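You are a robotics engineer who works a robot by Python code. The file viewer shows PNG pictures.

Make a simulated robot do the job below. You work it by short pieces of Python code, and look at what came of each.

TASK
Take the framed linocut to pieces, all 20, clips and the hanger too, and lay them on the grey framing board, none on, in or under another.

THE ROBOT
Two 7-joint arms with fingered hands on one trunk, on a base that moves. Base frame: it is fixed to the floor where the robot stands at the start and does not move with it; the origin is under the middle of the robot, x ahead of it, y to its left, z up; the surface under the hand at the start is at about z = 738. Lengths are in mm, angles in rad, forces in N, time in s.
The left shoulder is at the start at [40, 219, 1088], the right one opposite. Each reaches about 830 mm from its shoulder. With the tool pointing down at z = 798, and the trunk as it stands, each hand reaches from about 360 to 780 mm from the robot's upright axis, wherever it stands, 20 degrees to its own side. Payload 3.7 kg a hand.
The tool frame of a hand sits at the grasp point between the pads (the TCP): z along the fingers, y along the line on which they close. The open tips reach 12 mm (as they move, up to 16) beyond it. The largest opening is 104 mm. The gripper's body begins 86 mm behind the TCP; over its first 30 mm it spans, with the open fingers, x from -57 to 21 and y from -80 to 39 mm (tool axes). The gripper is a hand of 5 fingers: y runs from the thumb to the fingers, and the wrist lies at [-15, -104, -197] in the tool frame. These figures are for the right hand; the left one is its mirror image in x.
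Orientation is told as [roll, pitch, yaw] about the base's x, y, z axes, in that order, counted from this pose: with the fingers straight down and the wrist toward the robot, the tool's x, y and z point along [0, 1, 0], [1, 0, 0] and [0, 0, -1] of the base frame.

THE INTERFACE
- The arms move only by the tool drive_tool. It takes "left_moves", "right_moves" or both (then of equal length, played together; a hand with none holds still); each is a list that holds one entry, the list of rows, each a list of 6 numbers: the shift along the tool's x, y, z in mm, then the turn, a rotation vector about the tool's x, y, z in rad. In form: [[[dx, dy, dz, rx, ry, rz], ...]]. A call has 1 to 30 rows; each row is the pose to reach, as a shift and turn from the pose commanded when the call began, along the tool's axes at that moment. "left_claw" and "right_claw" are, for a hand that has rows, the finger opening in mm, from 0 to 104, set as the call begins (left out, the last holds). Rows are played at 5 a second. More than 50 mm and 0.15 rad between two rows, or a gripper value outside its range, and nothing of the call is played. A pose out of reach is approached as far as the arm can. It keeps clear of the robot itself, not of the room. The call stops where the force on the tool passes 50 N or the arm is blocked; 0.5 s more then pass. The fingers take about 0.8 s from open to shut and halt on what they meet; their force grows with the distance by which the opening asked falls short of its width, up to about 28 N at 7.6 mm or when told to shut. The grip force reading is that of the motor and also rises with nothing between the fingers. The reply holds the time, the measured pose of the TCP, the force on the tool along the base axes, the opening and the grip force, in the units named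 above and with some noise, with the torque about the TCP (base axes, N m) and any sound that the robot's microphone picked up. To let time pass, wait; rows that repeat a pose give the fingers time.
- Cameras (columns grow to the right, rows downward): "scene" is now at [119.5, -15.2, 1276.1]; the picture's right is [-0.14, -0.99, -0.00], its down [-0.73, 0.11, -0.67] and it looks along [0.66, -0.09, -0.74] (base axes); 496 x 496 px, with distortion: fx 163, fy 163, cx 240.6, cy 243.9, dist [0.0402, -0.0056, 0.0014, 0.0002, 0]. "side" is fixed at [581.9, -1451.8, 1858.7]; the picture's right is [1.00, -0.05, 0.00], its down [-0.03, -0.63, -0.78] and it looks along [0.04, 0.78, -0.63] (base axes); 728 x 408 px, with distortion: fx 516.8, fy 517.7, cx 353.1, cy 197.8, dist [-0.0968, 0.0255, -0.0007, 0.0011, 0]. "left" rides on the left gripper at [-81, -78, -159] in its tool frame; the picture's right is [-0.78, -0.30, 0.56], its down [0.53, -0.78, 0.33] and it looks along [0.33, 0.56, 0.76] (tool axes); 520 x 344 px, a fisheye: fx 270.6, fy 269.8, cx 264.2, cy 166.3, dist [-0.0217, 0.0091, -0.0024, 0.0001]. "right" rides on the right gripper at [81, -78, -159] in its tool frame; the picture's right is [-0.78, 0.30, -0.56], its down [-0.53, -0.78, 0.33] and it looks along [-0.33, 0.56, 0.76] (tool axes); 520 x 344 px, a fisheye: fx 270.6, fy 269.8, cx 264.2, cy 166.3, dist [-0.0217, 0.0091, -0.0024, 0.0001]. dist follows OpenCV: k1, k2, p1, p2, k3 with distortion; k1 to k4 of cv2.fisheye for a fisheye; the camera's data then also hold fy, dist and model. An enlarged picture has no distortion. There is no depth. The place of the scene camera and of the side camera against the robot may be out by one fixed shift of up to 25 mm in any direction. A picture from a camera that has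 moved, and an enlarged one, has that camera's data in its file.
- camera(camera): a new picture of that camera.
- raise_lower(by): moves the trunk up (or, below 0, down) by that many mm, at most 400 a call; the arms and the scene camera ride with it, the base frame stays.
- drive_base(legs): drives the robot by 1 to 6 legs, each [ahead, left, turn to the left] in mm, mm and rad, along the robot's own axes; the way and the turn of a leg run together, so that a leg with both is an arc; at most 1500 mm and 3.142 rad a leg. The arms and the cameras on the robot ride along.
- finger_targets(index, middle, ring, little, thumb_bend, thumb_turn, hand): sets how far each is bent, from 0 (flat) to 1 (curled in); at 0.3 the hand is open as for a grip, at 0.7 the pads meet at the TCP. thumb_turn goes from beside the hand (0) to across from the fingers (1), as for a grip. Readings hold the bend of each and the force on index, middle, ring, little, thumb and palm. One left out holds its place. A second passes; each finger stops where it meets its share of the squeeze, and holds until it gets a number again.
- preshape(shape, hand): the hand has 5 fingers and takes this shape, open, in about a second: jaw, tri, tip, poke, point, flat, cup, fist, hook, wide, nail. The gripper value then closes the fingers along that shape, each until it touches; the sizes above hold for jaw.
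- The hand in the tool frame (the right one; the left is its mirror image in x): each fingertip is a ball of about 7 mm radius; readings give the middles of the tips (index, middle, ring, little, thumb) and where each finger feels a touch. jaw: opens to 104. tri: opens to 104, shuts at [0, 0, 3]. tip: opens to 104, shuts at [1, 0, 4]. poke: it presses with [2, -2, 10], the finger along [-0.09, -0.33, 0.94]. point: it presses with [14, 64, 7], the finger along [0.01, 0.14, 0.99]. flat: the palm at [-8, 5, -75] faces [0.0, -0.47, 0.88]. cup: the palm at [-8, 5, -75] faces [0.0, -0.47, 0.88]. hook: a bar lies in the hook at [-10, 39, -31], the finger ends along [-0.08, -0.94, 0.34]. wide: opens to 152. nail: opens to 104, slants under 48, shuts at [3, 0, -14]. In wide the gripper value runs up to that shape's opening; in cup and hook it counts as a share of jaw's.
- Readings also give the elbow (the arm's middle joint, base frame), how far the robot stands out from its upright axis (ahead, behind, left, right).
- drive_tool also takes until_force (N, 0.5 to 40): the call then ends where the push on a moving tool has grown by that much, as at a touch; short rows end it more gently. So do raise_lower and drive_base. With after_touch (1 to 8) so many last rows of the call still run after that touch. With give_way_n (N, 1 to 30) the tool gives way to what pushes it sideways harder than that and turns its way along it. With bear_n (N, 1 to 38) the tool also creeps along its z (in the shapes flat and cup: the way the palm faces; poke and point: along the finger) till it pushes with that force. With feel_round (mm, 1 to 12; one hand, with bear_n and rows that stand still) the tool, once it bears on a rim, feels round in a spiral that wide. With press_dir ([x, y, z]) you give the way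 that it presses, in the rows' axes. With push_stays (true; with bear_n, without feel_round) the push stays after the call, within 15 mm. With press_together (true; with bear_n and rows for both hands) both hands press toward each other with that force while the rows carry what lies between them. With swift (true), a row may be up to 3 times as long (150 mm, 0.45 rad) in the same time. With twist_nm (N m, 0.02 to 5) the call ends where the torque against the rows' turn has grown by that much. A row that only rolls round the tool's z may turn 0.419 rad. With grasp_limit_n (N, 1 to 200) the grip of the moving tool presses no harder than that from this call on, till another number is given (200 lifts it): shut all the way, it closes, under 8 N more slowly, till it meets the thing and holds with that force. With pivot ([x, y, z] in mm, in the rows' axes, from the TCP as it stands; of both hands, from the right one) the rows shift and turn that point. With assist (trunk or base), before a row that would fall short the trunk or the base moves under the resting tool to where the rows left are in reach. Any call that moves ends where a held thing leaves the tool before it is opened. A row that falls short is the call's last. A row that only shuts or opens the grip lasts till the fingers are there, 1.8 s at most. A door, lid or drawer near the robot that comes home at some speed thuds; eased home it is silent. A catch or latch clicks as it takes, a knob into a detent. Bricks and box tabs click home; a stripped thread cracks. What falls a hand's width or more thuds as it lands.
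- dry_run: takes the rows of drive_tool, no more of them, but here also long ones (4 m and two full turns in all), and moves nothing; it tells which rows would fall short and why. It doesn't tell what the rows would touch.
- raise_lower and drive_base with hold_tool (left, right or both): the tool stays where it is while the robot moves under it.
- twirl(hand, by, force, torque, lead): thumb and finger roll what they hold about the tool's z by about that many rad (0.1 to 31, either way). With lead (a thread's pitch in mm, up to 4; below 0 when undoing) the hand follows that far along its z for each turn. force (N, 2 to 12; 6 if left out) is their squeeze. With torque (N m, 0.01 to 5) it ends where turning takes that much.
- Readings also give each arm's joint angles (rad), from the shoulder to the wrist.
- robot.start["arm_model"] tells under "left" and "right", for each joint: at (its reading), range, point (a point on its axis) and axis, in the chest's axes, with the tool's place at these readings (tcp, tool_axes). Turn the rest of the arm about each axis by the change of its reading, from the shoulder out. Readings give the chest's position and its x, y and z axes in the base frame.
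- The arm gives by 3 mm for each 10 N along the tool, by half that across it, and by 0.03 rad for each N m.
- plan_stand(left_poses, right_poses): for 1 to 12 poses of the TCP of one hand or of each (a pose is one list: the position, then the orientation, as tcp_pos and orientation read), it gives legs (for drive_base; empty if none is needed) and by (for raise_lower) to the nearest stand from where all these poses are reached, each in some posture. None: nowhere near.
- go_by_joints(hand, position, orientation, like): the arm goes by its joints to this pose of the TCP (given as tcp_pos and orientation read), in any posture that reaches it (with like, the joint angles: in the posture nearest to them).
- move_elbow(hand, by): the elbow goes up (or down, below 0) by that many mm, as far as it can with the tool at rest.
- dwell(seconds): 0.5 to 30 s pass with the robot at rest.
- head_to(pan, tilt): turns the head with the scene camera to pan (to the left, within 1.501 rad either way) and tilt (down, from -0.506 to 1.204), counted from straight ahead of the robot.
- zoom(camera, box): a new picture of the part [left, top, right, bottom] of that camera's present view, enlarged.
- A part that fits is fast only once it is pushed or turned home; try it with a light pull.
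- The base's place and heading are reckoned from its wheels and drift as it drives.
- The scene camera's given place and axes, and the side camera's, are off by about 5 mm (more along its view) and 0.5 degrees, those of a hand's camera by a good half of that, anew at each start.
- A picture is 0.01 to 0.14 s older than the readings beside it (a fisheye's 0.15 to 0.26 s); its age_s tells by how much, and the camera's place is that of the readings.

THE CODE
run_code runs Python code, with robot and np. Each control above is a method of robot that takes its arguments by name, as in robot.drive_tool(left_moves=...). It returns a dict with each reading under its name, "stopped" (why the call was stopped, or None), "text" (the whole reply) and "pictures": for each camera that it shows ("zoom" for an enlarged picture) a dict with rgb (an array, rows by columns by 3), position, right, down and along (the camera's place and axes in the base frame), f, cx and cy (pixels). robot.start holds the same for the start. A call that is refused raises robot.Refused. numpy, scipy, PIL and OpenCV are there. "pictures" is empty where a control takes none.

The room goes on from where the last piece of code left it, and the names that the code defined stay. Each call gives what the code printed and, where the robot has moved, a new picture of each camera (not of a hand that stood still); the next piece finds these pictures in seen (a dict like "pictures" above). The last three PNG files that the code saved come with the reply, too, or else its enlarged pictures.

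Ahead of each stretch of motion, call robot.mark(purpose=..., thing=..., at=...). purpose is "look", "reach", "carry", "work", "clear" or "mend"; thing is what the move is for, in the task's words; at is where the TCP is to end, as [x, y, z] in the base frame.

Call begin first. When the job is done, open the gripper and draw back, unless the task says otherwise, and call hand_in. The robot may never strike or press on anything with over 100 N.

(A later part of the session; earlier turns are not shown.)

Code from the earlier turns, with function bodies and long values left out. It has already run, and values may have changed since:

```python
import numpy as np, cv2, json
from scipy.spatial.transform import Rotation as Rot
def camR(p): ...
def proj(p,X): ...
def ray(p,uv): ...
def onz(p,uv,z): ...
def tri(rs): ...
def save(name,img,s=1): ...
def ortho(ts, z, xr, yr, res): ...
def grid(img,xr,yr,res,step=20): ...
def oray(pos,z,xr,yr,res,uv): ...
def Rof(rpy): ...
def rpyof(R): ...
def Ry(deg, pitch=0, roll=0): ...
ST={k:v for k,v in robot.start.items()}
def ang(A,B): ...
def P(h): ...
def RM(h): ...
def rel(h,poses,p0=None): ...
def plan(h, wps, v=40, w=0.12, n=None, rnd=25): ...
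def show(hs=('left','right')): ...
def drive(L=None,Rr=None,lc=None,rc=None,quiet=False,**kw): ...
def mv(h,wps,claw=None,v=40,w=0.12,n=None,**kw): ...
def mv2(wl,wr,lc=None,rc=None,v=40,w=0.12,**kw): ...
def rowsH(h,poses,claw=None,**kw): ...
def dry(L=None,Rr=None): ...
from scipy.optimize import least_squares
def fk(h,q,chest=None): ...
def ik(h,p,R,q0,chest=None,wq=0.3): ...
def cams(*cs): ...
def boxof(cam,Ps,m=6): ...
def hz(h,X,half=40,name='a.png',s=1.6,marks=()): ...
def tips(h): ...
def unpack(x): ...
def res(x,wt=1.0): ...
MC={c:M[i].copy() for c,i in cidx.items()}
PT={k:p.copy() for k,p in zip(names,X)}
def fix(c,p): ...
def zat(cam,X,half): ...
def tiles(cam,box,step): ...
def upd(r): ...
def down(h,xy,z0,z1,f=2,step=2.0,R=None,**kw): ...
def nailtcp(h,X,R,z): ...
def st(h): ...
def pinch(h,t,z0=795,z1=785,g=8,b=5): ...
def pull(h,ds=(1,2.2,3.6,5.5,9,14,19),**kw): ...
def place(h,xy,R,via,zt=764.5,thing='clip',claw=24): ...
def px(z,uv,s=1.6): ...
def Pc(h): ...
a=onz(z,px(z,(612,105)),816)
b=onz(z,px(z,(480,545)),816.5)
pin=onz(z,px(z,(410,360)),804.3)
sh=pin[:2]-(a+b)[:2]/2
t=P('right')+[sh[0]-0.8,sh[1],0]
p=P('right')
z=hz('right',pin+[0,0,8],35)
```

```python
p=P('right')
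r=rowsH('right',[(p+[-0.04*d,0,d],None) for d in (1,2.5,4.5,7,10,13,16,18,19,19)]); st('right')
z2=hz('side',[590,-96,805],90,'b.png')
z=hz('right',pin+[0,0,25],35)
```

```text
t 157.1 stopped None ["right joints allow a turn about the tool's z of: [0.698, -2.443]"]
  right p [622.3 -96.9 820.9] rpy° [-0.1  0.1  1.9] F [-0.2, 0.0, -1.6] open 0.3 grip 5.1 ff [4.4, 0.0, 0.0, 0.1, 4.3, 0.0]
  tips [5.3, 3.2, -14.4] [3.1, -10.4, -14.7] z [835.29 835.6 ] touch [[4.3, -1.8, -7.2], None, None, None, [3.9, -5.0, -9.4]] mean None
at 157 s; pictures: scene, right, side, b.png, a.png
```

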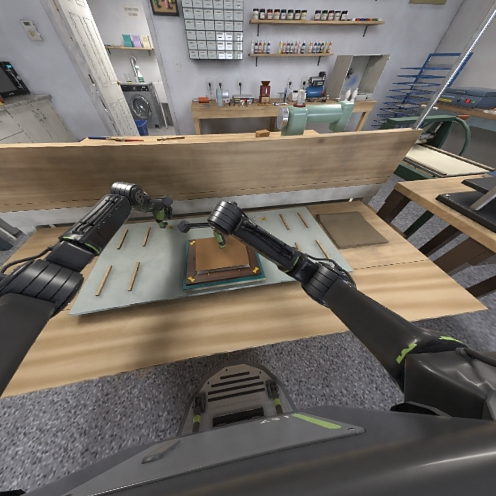

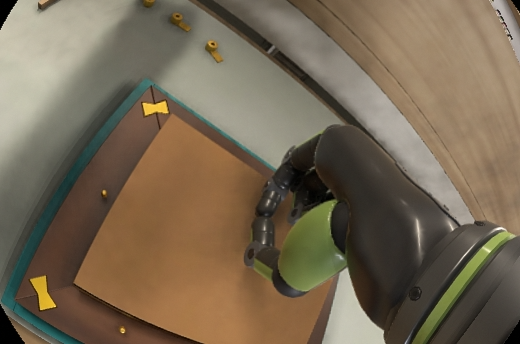

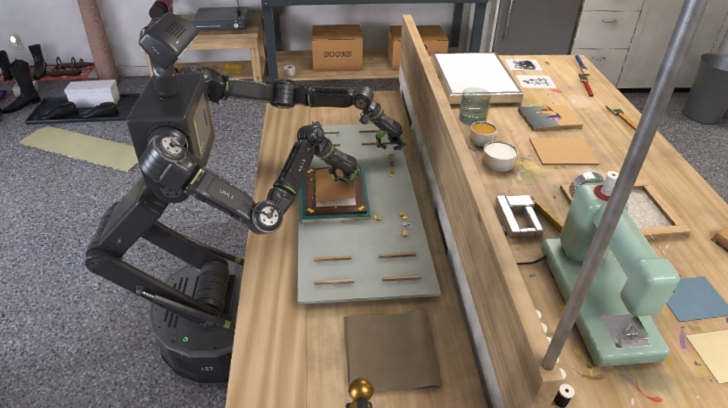

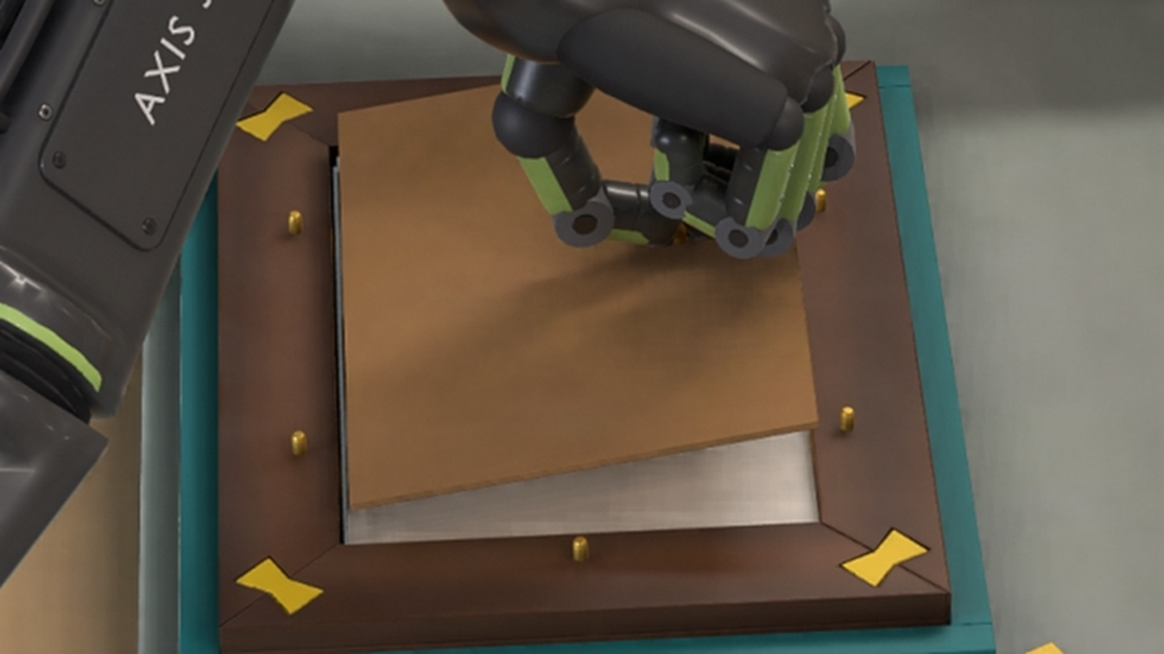

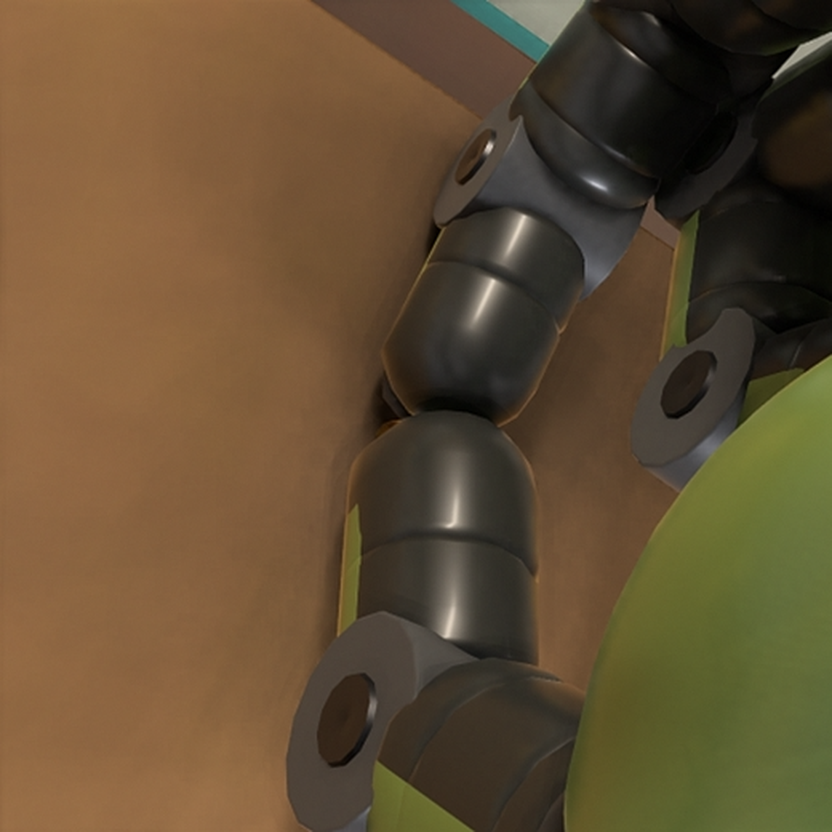

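```python
r=mv('right',[([624,-97,829],None),([700,-102,831],None),([795,-107,829],None),([807,-107.5,815],None),([807,-107.5,795],None)],v=14); st('right')
cams()
ts=tiles('side',boxof('side',[[680,-330,772],[860,-330,772],[680,140,772],[860,140,772]]),60)
xq=(670,870);yq=(-330,150)
z2=hz('side',[770,-100,785],130,'b.png')
z3=hz('scene',[770,-100,785],150,'a.png',s=2,marks=[[708,-15,772],[708,-193,772],[836,-15,772],[836,-193,772]])
```

```text
t 161.0 stopped stopped in row 18 (right hand): the held thing left the tool; the commanded pose is now the measured one ["right joints allow a turn about the tool's z of: [0.0, -0.349]", 'stopped in row 18 (right hand): the held thing left the tool; the commanded pose is now the measured one']
  right p [ 809.7 -106.6  810.7] rpy° [-0.2  0.1  1.9] F [0.2, -0.1, 0.1] open 0.3 grip 11.1 ff [0.1, 0.1, 0.1, 0.0, 0.0, 0.0]
  tips [4.0, 2.0, -13.8] [1.0, -8.4, -14.6] z [824.48 825.3 ] touch None mean None
at 161 s; pictures: scene, right, side, b.png, a.png
```

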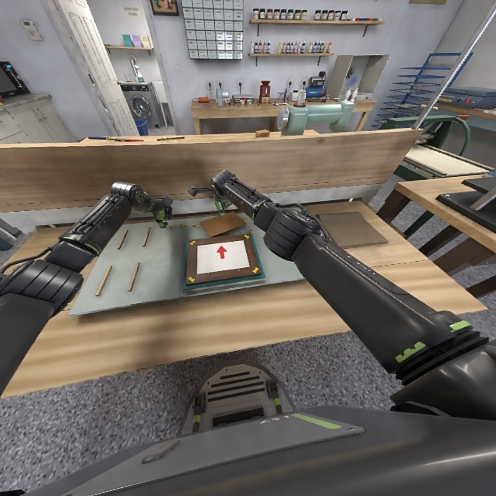

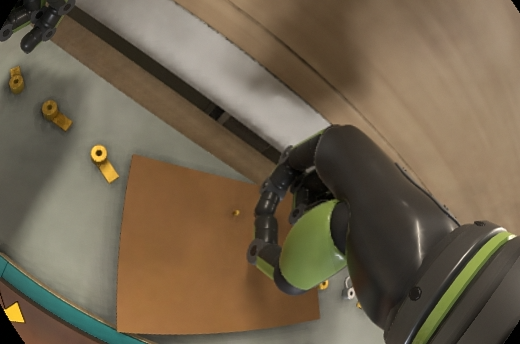

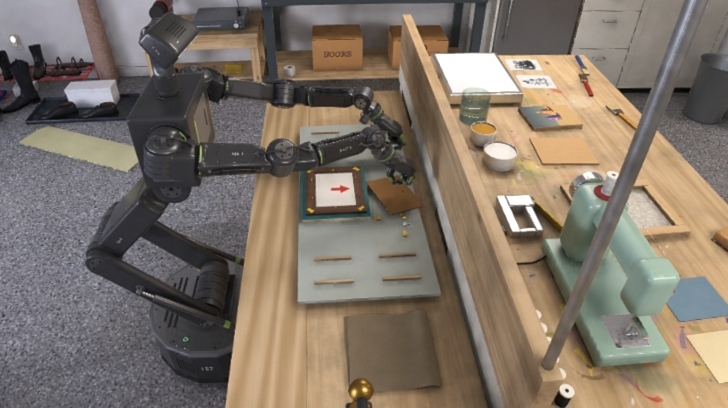

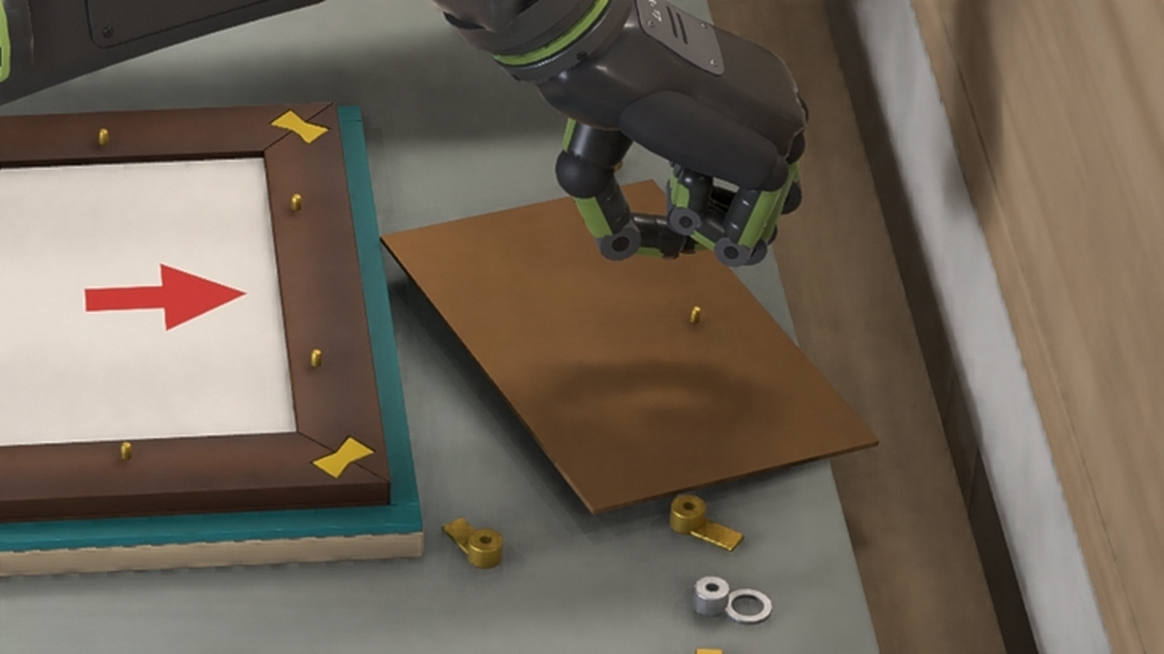

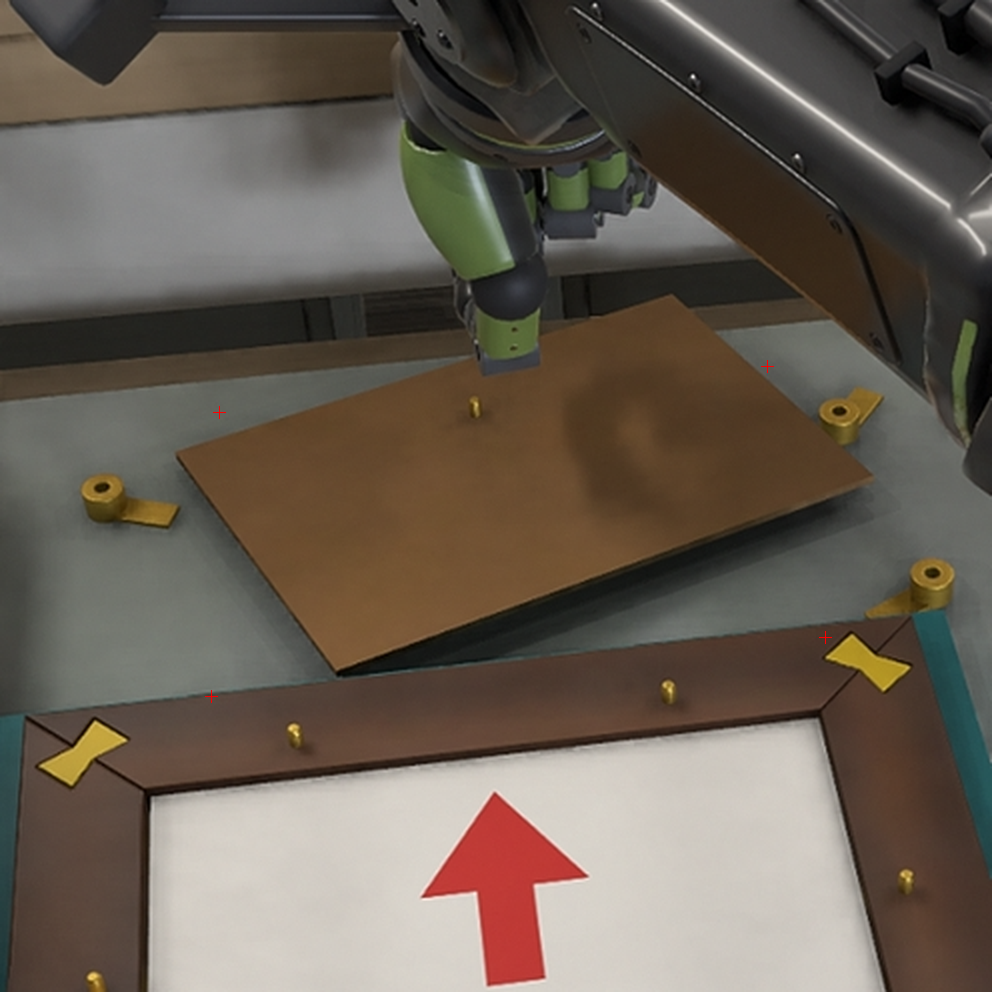

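```python
kn={'oFL':(331,103),'oFR':(387,480),'iFL':(263,151),'iFR':(297,432),'cFL':(296,196),'cFR':(316,350),'cL':(103,130),'cR':(125,445)}
ob=[(camR(z2)@ray(z2,px(z2,uv))[1],PT[k]-([0,0,3] if k[0]=='c' else 0)) for k,uv in kn.items()]
def f(m): return np.concatenate([np.cross(camR(z2)@(X-z2['position'])-m[:3],Rot.from_rotvec(m[3:]).apply(d))/.4 for d,X in ob]+[m[:3]/12,m[3:]/.007])
s=least_squares(f,np.zeros(6),x_scale='jac'); print(s.x,np.abs(s.fun).max()); MC['side']=s.x
z2=fix('side',z2)
BK={}
for k,a,b in (('NL',(338,671),(381,237)),('FL',(177,455),(653,180)),('FR',(671,294),(878,442)),('NR',(873,478),(594,511)),('pin',(475,399),(696,308)),('clip3',(840,411),(688,506)),('clip2',(932,573),(485,540))):
    X,e=tri([ray(z3,px(z3,a,2)),ray(z2,px(z2,b))]); BK[k]=X; print(k,X,np.round(e,1))
print('clip5 tongue',onz(z3,px(z3,(179,505),2),773.5),onz(z3,px(z3,(171,525),2),773.5),'clip2 tongue',onz(z2,px(z2,(443,525)),773.5),onz(z2,px(z2,(462,518)),773.5))
print('edge',onz(z3,px(z3,(100,392),2),771.5),onz(z3,px(z3,(780,325),2),771.5),'fence',onz(z2,px(z2,(360,106)),786.5),onz(z2,px(z2,(420,523)),786.5))
print(np.linalg.norm(BK['NL']-BK['NR']),np.linalg.norm(BK['NL']-BK['FL']))
```

```text
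[ 2.16  8.15  1.03  0.   -0.   -0.  ] 1.7592903570022234
NL [695.03 -53.17 789.86] [0.2 0.2]
FL [811.    -2.96 776.9 ] [0.3 0.3]
FR [ 880.25 -166.46  770.39] [0.8 0.8]
NR [ 764.23 -216.32  782.2 ] [0.4 0.4]
pin [817.07 -97.26 783.65] [0.2 0.2]
clip3 [ 800.36 -211.87  779.55] [0.5 0.5]
clip2 [ 722.61 -227.36  779.32] [0.6 0.6]
clip5 tongue [790.68  -3.71 773.5 ] [781.7   -1.56 773.5 ] clip2 tongue [ 707.9  -212.04  773.5 ] [ 715.36 -208.35  773.5 ]
edge [852.32  23.72 771.5 ] [ 858.06 -200.46  771.5 ] fence [692.57  42.32 786.5 ] [ 697.95 -225.5   786.5 ]
177.38835046214012 127.04371622507955
at 161 s; pictures: none, as the robot has not moved
```

```python
robot.mark(purpose='mend',thing='back board',at=[785,-120,785])
R=Ry(10)
print(dry(Rr=[([785,-120,805],R),([789,-120,785],R),([770,-112,785],Ry(-12))]))
r=mv('right',[([800,-112,815],Ry(5)),([785,-120,806],R)],claw=80,n=6); st('right'); print(tips('right'))
r=down('right',(785,-120),798,783,f=2); st('right')
r=rowsH('right',[(P('right')+[dx,0,0],None) for dx in (0,1.5,3,4.5,5,5,5,5)],bear_n=3); st('right')
z2=hz('side',[770,-100,785],130,'b.png')
z3=hz('scene',[770,-100,785],150,'a.png',s=2,marks=[[708,-15,772],[708,-193,772],[836,-15,772],[836,-193,772]])
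```

```text
every row is in reach
right fingertips at the last pose, as now bent (base frame): [[770.0, -109.0, 799.0], [764.0, -120.0, 844.0], [759.0, -136.0, 850.0], [755.0, -147.0, 856.0], [760.0, -110.0, 800.0]]
t 162.6 stopped None ["right joints allow a turn about the tool's z of: [0.698, -0.524]"]
  right p [ 783.  -119.5  807.1] rpy° [-0.4  0.3  9.8] F [0.2, -0.3, 0.8] open 83.3 grip 0.1 ff [0.1, 0.0, 0.1, 0.0, 0.0, 0.0]
  tips [-0.3, 45.5, 4.9] [-0.2, -47.5, 3.0] z [801.97 804.34] touch None mean None
[[ 827.87 -112.09  801.97]
 [ 780.19 -128.28  854.18]
 [ 781.39 -144.95  863.61]
 [ 780.85 -155.76  869.39]
 [ 736.22 -127.8   804.34]]
t 164.3 stopped stopped in row 6 (right hand): the force on the tool changed by as much as was asked; the commanded pose now lies on the row's line, as far along as the tool got ["right joints allow a turn about the tool's z of: [0.698, -0.524]", "stopped in row 6 (right hand): the force on the tool changed by as much as was asked; the commanded pose now lies on the row's line, as far along as the tool got"]
  right p [ 785.5 -119.8  793.3] rpy° [-0.4  0.3  9.8] F [-0.3, -0.3, -0.7] open 79.5 grip 0.1 ff [0.0, 0.0, 0.1, 0.0, 0.1, 0.0]
  tips [-0.3, 45.5, 4.9] [-0.2, -47.5, 3.0] z [788.13 790.59] touch None mean None
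t 166.4 stopped None ["right joints allow a turn about the tool's z of: [0.524, -0.524]"]
  right p [ 789.9 -119.6  790.5] rpy° [-0.2  0.4  9.8] F [-1.0, -1.4, 5.9] open 71.9 grip 3.9 ff [2.2, 0.0, 0.0, 0.0, 3.0, 0.0]
  tips [1.4, 34.6, 5.2] [0.0, -38.8, 3.7] z [785.05 787.07] touch [[3.3, 39.2, 12.5], None, None, None, [4.1, -44.4, 12.6]] mean [-0.25, -0.65, 4.02]
at 166 s; pictures: scene, right, side, b.png, a.png
```

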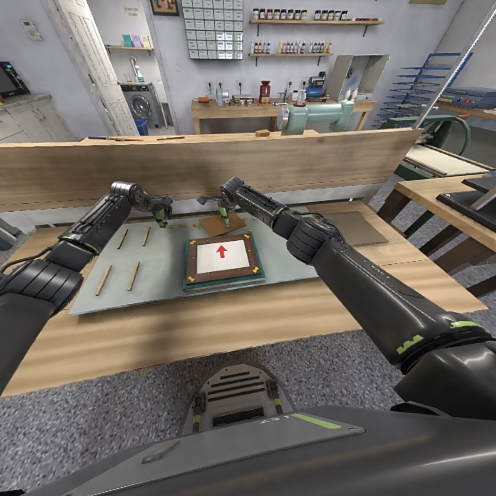

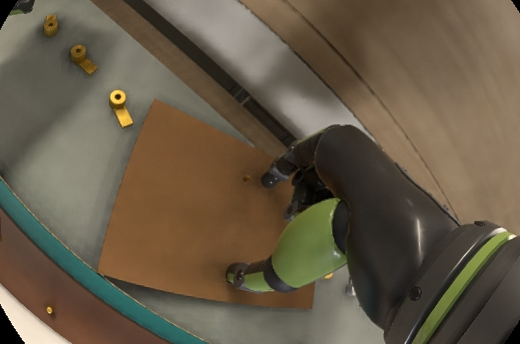

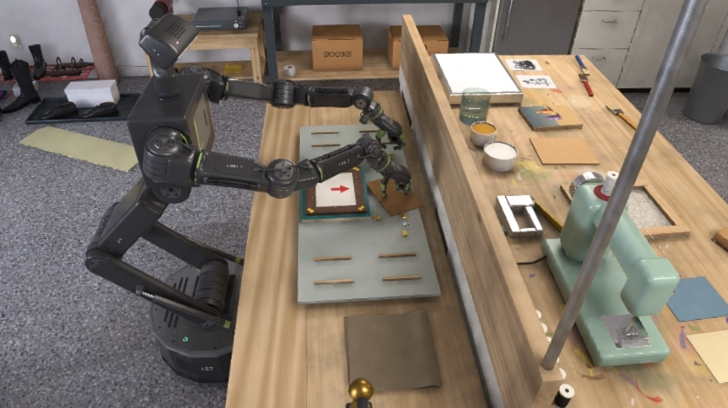

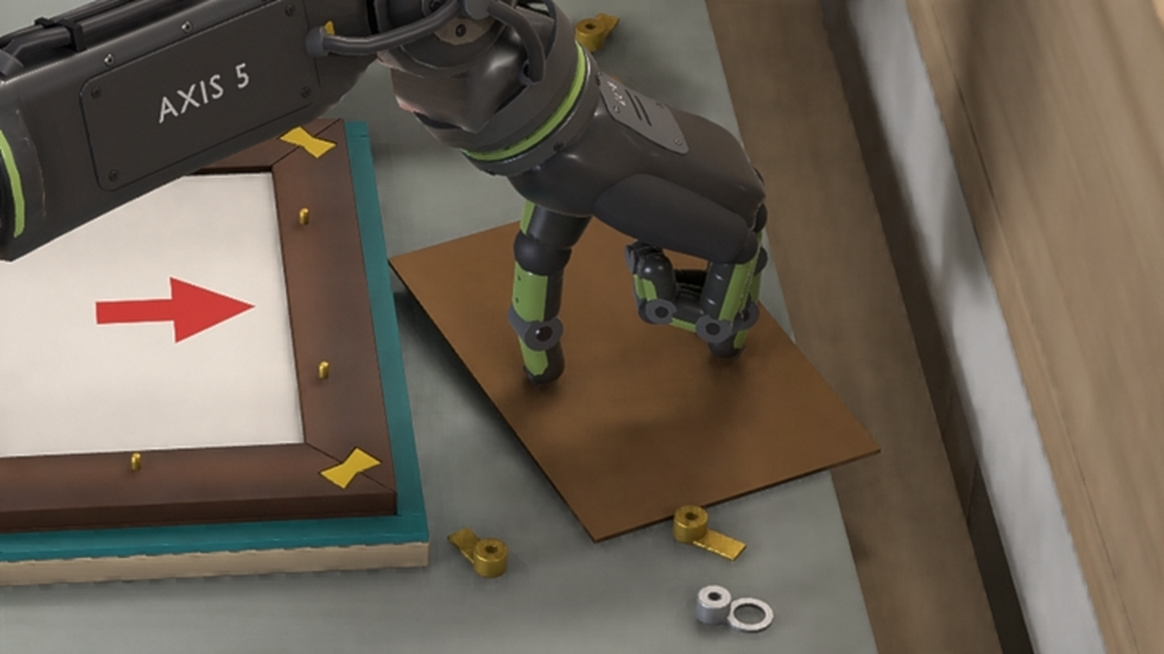

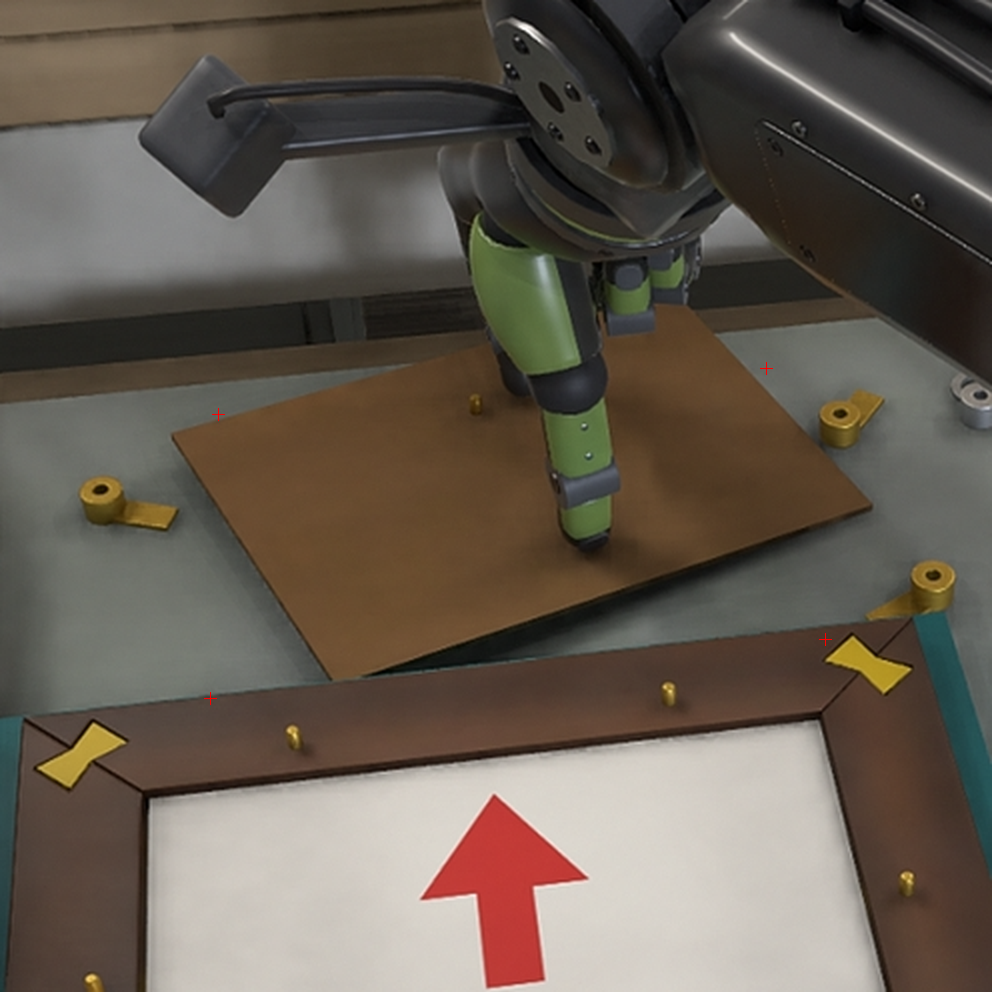

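```python
p=P('right')
r=rowsH('right',[(p+[1.0*min(i,3),0.6*i,0],Ry(10-2.0*min(i,6))) for i in range(1,9)],bear_n=4); st('right')
z2=hz('side',[770,-100,785],130,'b.png')
z3=hz('scene',[770,-100,785],150,'a.png',s=2,marks=[[708,-15,772],[708,-193,772],[836,-15,772],[836,-193,772]])
```

```text
t 167.3 stopped stopped in row 2 (right hand): the held thing left the tool; the commanded pose is now the measured one ["right joints allow a turn about the tool's z of: [0.524, -0.524]", 'stopped in row 2 (right hand): the held thing left the tool; the commanded pose is now the measured one']
  right p [ 790.5 -119.2  791.5] rpy° [-0.3  0.7  8.7] F [0.2, -0.6, 0.4] open 79.7 grip 0.0 ff [0.0, 0.0, 0.0, 0.0, 0.1, 0.1]
  tips [0.3, 46.9, 4.1] [-0.1, -49.7, 3.0] z [786.84 789.1 ] touch None mean None
at 167 s; pictures: scene, right, side, b.png, a.png
```

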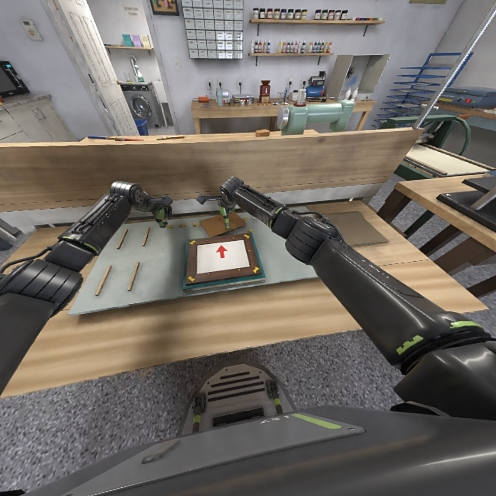

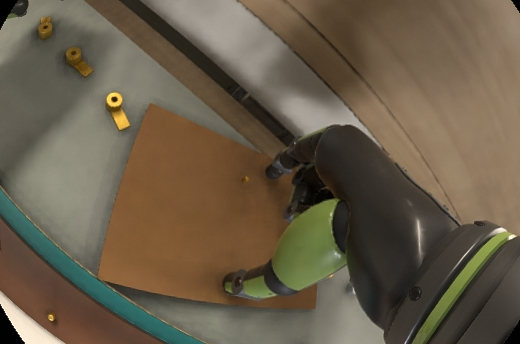

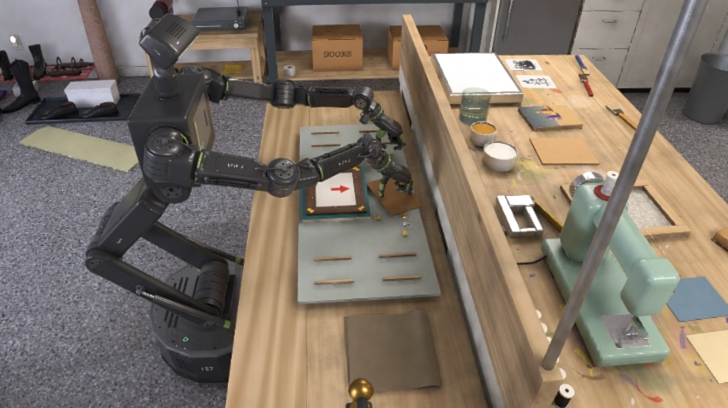

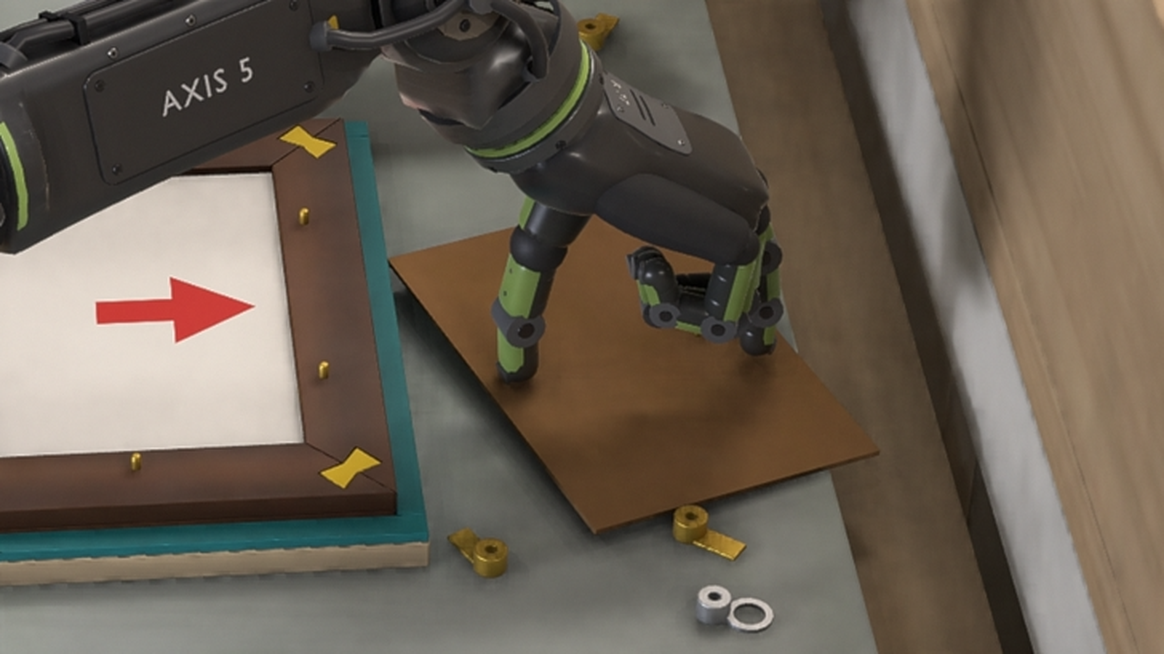

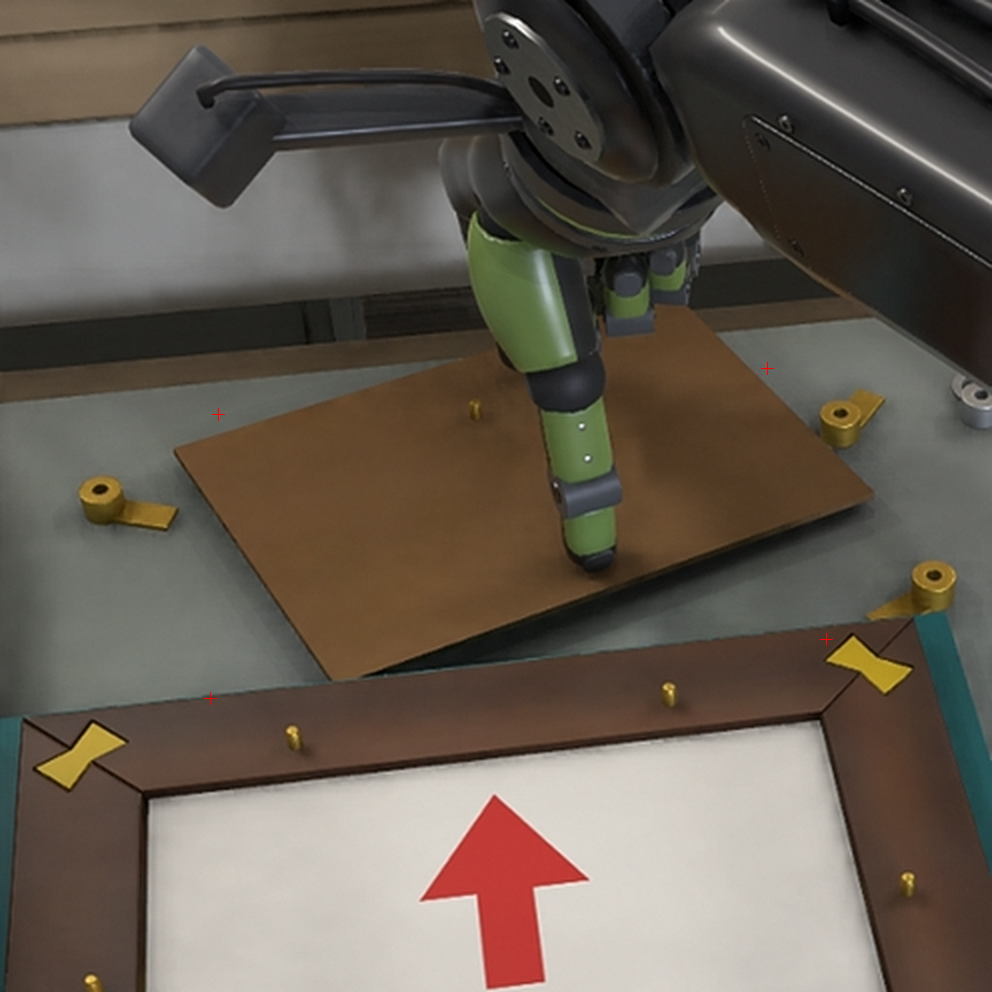

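```python
u=(BK['FR']-BK['NR']+BK['FL']-BK['NL']); u/=np.linalg.norm(u); print(u)
Cb=(BK['NL']+BK['FR']+BK['NR']+BK['FL'])/4
R=Ry(23,pitch=4)
robot.mark(purpose='mend',thing='back board',at=[797,-130,775])
r=mv('right',[([792,-122,805],None),([797,-130,812],R)],n=5,quiet=True)
r=upd(robot.preshape(shape='wide',hand='right')); print(r['right_fingertips'],r['right_opening'],r['right_bend'])
print(tips('right'))
z2=hz('side',[780,-110,790],130,'b.png')
z3=hz('scene',[770,-100,785],150,'a.png',s=2)
```

```text
[ 0.91  0.39 -0.1 ]
[[5.6, 80.9, -13.4], [-11.1, 77.3, -10.0], [-28.0, 79.0, -13.8], [-46.3, 68.8, -29.3], [0.0, -82.9, -13.6]] 150.7 [0.16, 0.2, 0.16, 0.14, 0.0, 1.0]
[[ 869.62  -92.71  820.5 ]
 [ 872.73 -109.54  817.27]
 [ 881.2  -124.31  820.89]
 [ 880.01 -144.82  836.93]
 [ 721.73 -162.56  830.99]]
at 170 s; pictures: scene, right, side, b.png, a.png
```

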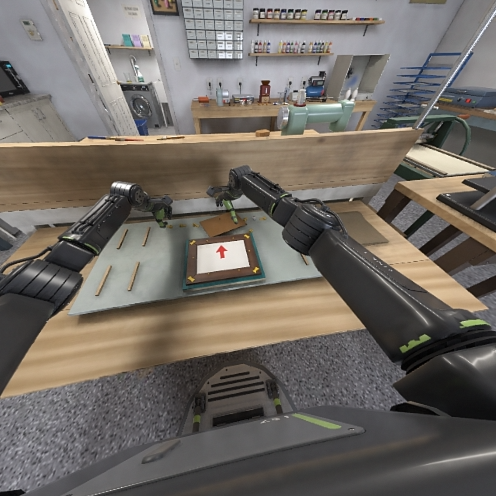

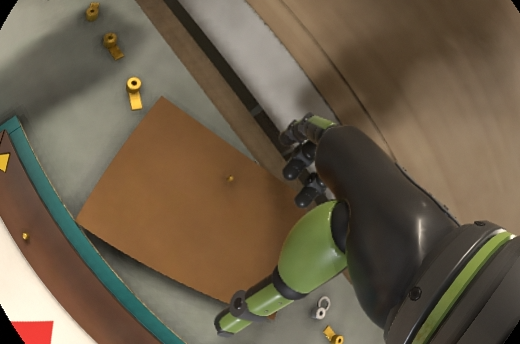

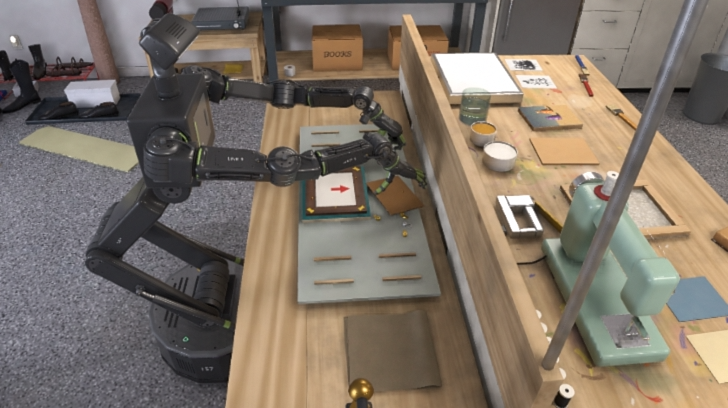

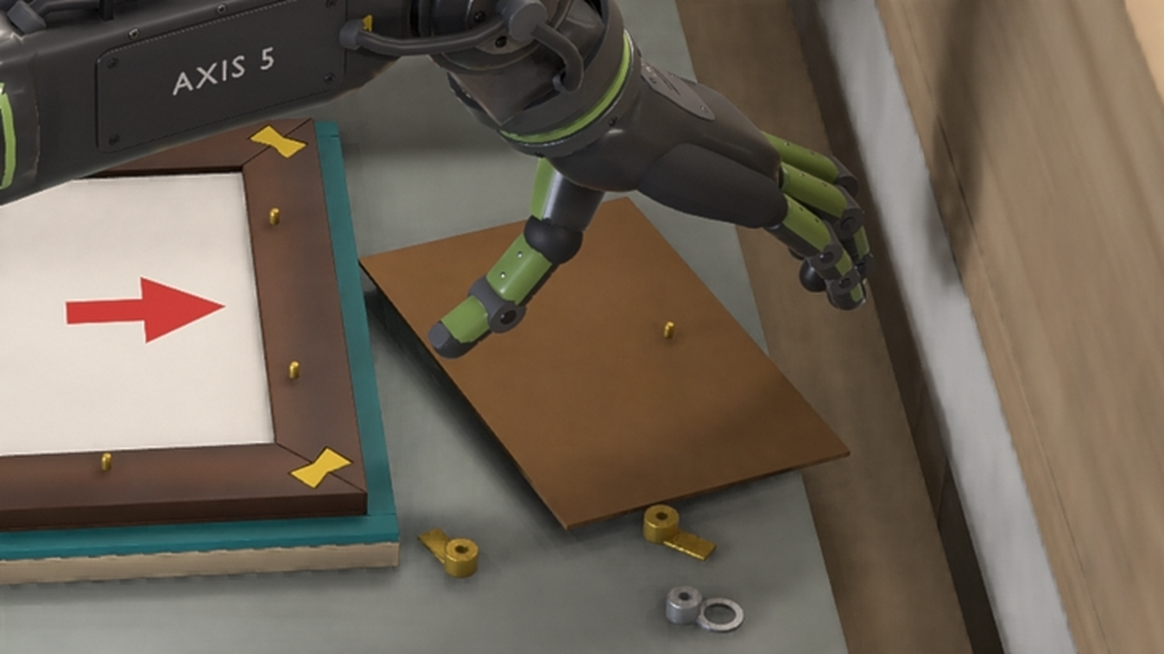

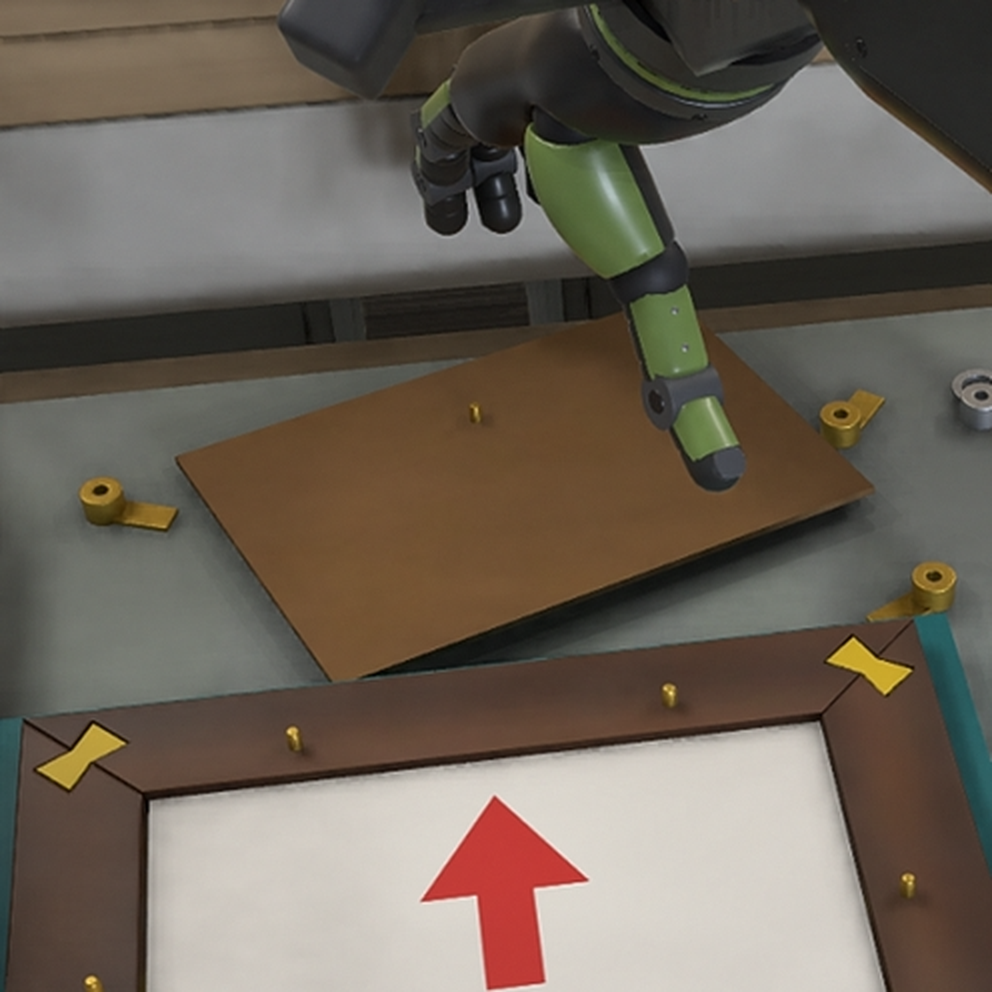

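```python
for k,a,b in (('FL',(176,459),(625,198)),('NR',(874,490),(567,525)),('pin',(475,405),(670,324))):
    X,e=tri([ray(z3,px(z3,a,2)),ray(z2,px(z2,b))]); print(k,X,np.round(e,1),BK[k])
u2=np.array([0.918,0.396,0]); v2=np.array([-0.396,0.918,0])
t=Cb-42*v2; t[2]=771; R=Ry(23.3,pitch=4)
r=mv('right',[(t+[0,0,25],R),(t+[0,0,12],R)],claw=143,n=6); print(ST['right_fingertips']); print(tips('right'))
z2=hz('side',[800,-140,780],90,'b.png')
z=hz('right',[800,-140,780],90,'a.png')
```

```text
FL [810.79  -3.21 775.89] [0.3 0.3] [811.    -2.96 776.9 ]
NR [ 763.68 -216.11  779.54] [0.1 0.1] [ 764.23 -216.32  782.2 ]
pin [817.69 -97.22 781.88] [0.2 0.2] [817.07 -97.26 783.65]
t 172.2 stopped None ["right joints allow a turn about the tool's z of: [0.524, 0.0]"]
  right p [ 802.7 -148.5  782.1] rpy° [ 0.1  4.  23.3] F [-0.4, 0.4, 0.6] open 142.8 grip 0.1 ff [0.0, 0.1, 0.0, 0.0, 0.0, 0.1]
[[5.4, 78.6, -9.6], [-10.9, 79.3, -9.3], [-27.3, 79.1, -13.6], [-45.1, 75.2, -33.9], [-0.6, -80.0, -10.6]]
[[ 873.22 -112.32  786.26]
 [ 880.28 -127.03  785.9 ]
 [ 886.84 -142.06  790.19]
 [ 891.59 -159.41  810.69]
 [ 730.29 -180.29  798.19]]
at 172 s; pictures: scene, right, side, b.png, a.png
```

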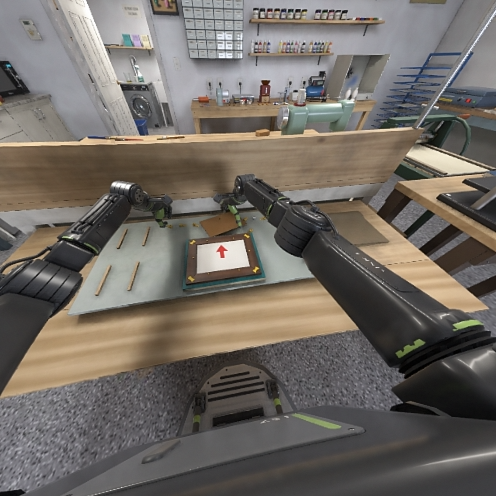

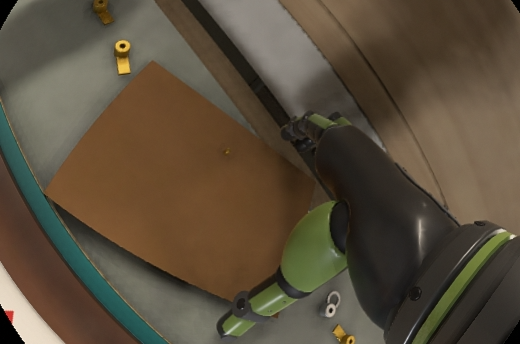

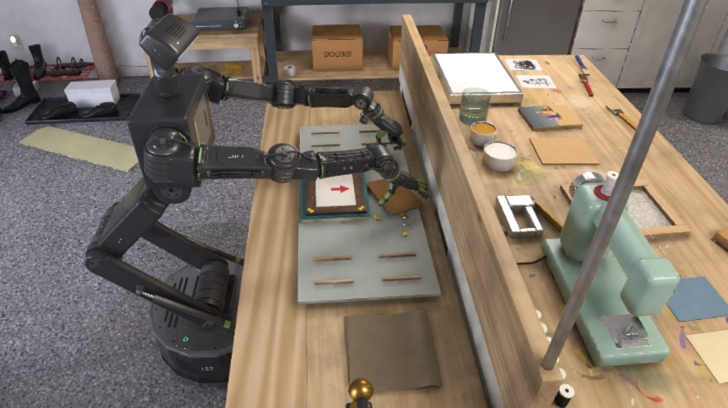

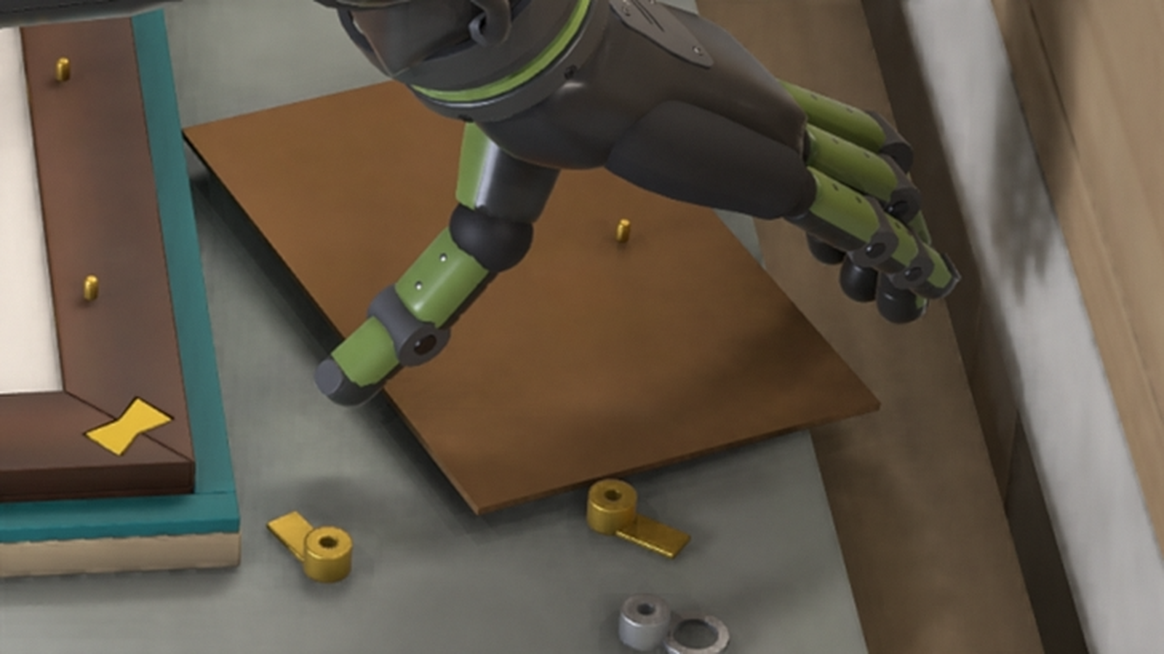

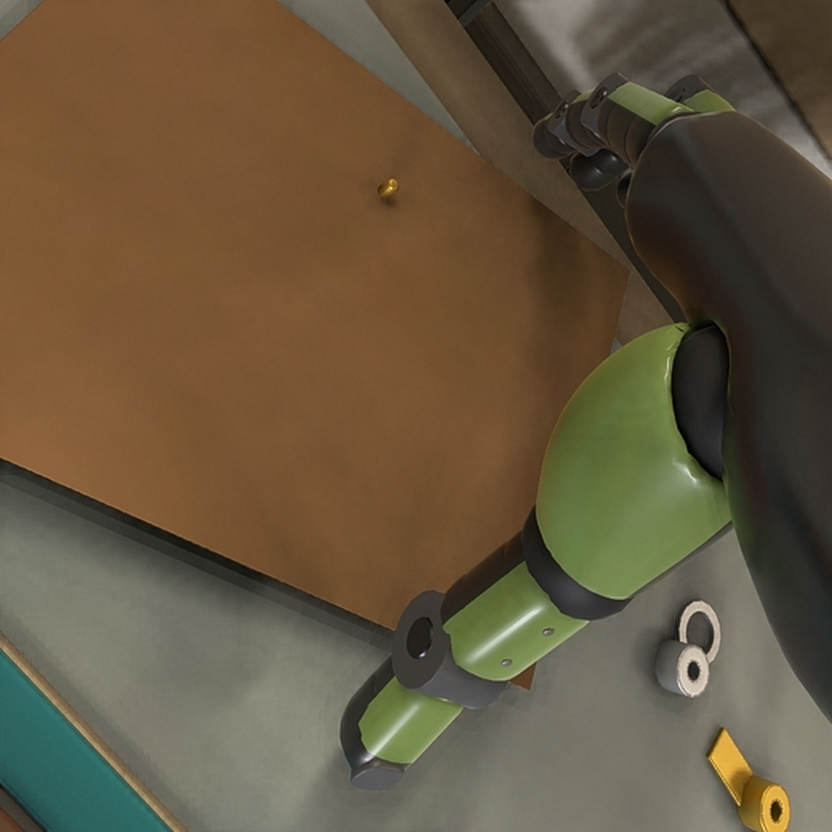

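```python
R=Ry(23.3,pitch=5); t[2]=770
r=rowsH('right',[(t+[0,0,d],R) for d in (8,4,1.5,0)],claw=137,quiet=True); print(tips('right'),ST['right_fingertips'])
r=rowsH('right',[(t,R)]*4,claw=115,grasp_limit_n=6); print(tips('right'),ST['right_fingertips'],ST.get('right_touch'))
z2=hz('side',[800,-140,780],90,'b.png')
z=hz('right',[800,-140,780],90,'a.png')
```

```text
[[ 868.79 -113.25  782.92]
 [ 875.79 -129.18  780.2 ]
 [ 884.7  -144.07  784.36]
 [ 887.85 -159.04  806.02]
 [ 733.12 -178.7   792.47]] [[6.0, 74.5, -8.2], [-11.4, 74.8, -5.5], [-28.6, 76.8, -9.8], [-43.6, 72.3, -31.2], [-0.4, -76.3, -7.5]]
t 174.6 stopped None ['right hand out of reach, approached as far as the arm can: row 1 (row 1: joint 4 at its end (1 is at the shoulder); short by 4.0 mm and 0.0 rad)', "right joints allow a turn about the tool's z of: [0.0, 0.0]"]
  right p [ 803.1 -149.5  776. ] rpy° [ 0.   3.9 23.3] F [-0.2, -0.7, 0.8] open 127.5 grip 5.4 ff [0.1, 0.1, 0.5, 0.0, 0.7, 0.0]
[[ 864.78 -115.72  775.34]
 [ 873.34 -131.31  776.63]
 [ 876.8  -147.46  776.45]
 [ 880.61 -163.57  795.99]
 [ 738.45 -177.48  785.11]] [[6.6, 69.9, -4.1], [-11.1, 71.5, -5.5], [-27.3, 68.3, -5.1], [-43.6, 64.1, -24.4], [-0.1, -70.9, -4.3]] [None, None, [-26.9, 63.6, -0.7], None, [-0.1, -64.4, -2.7]]
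at 175 s; pictures: scene, right, side, b.png, a.png
```

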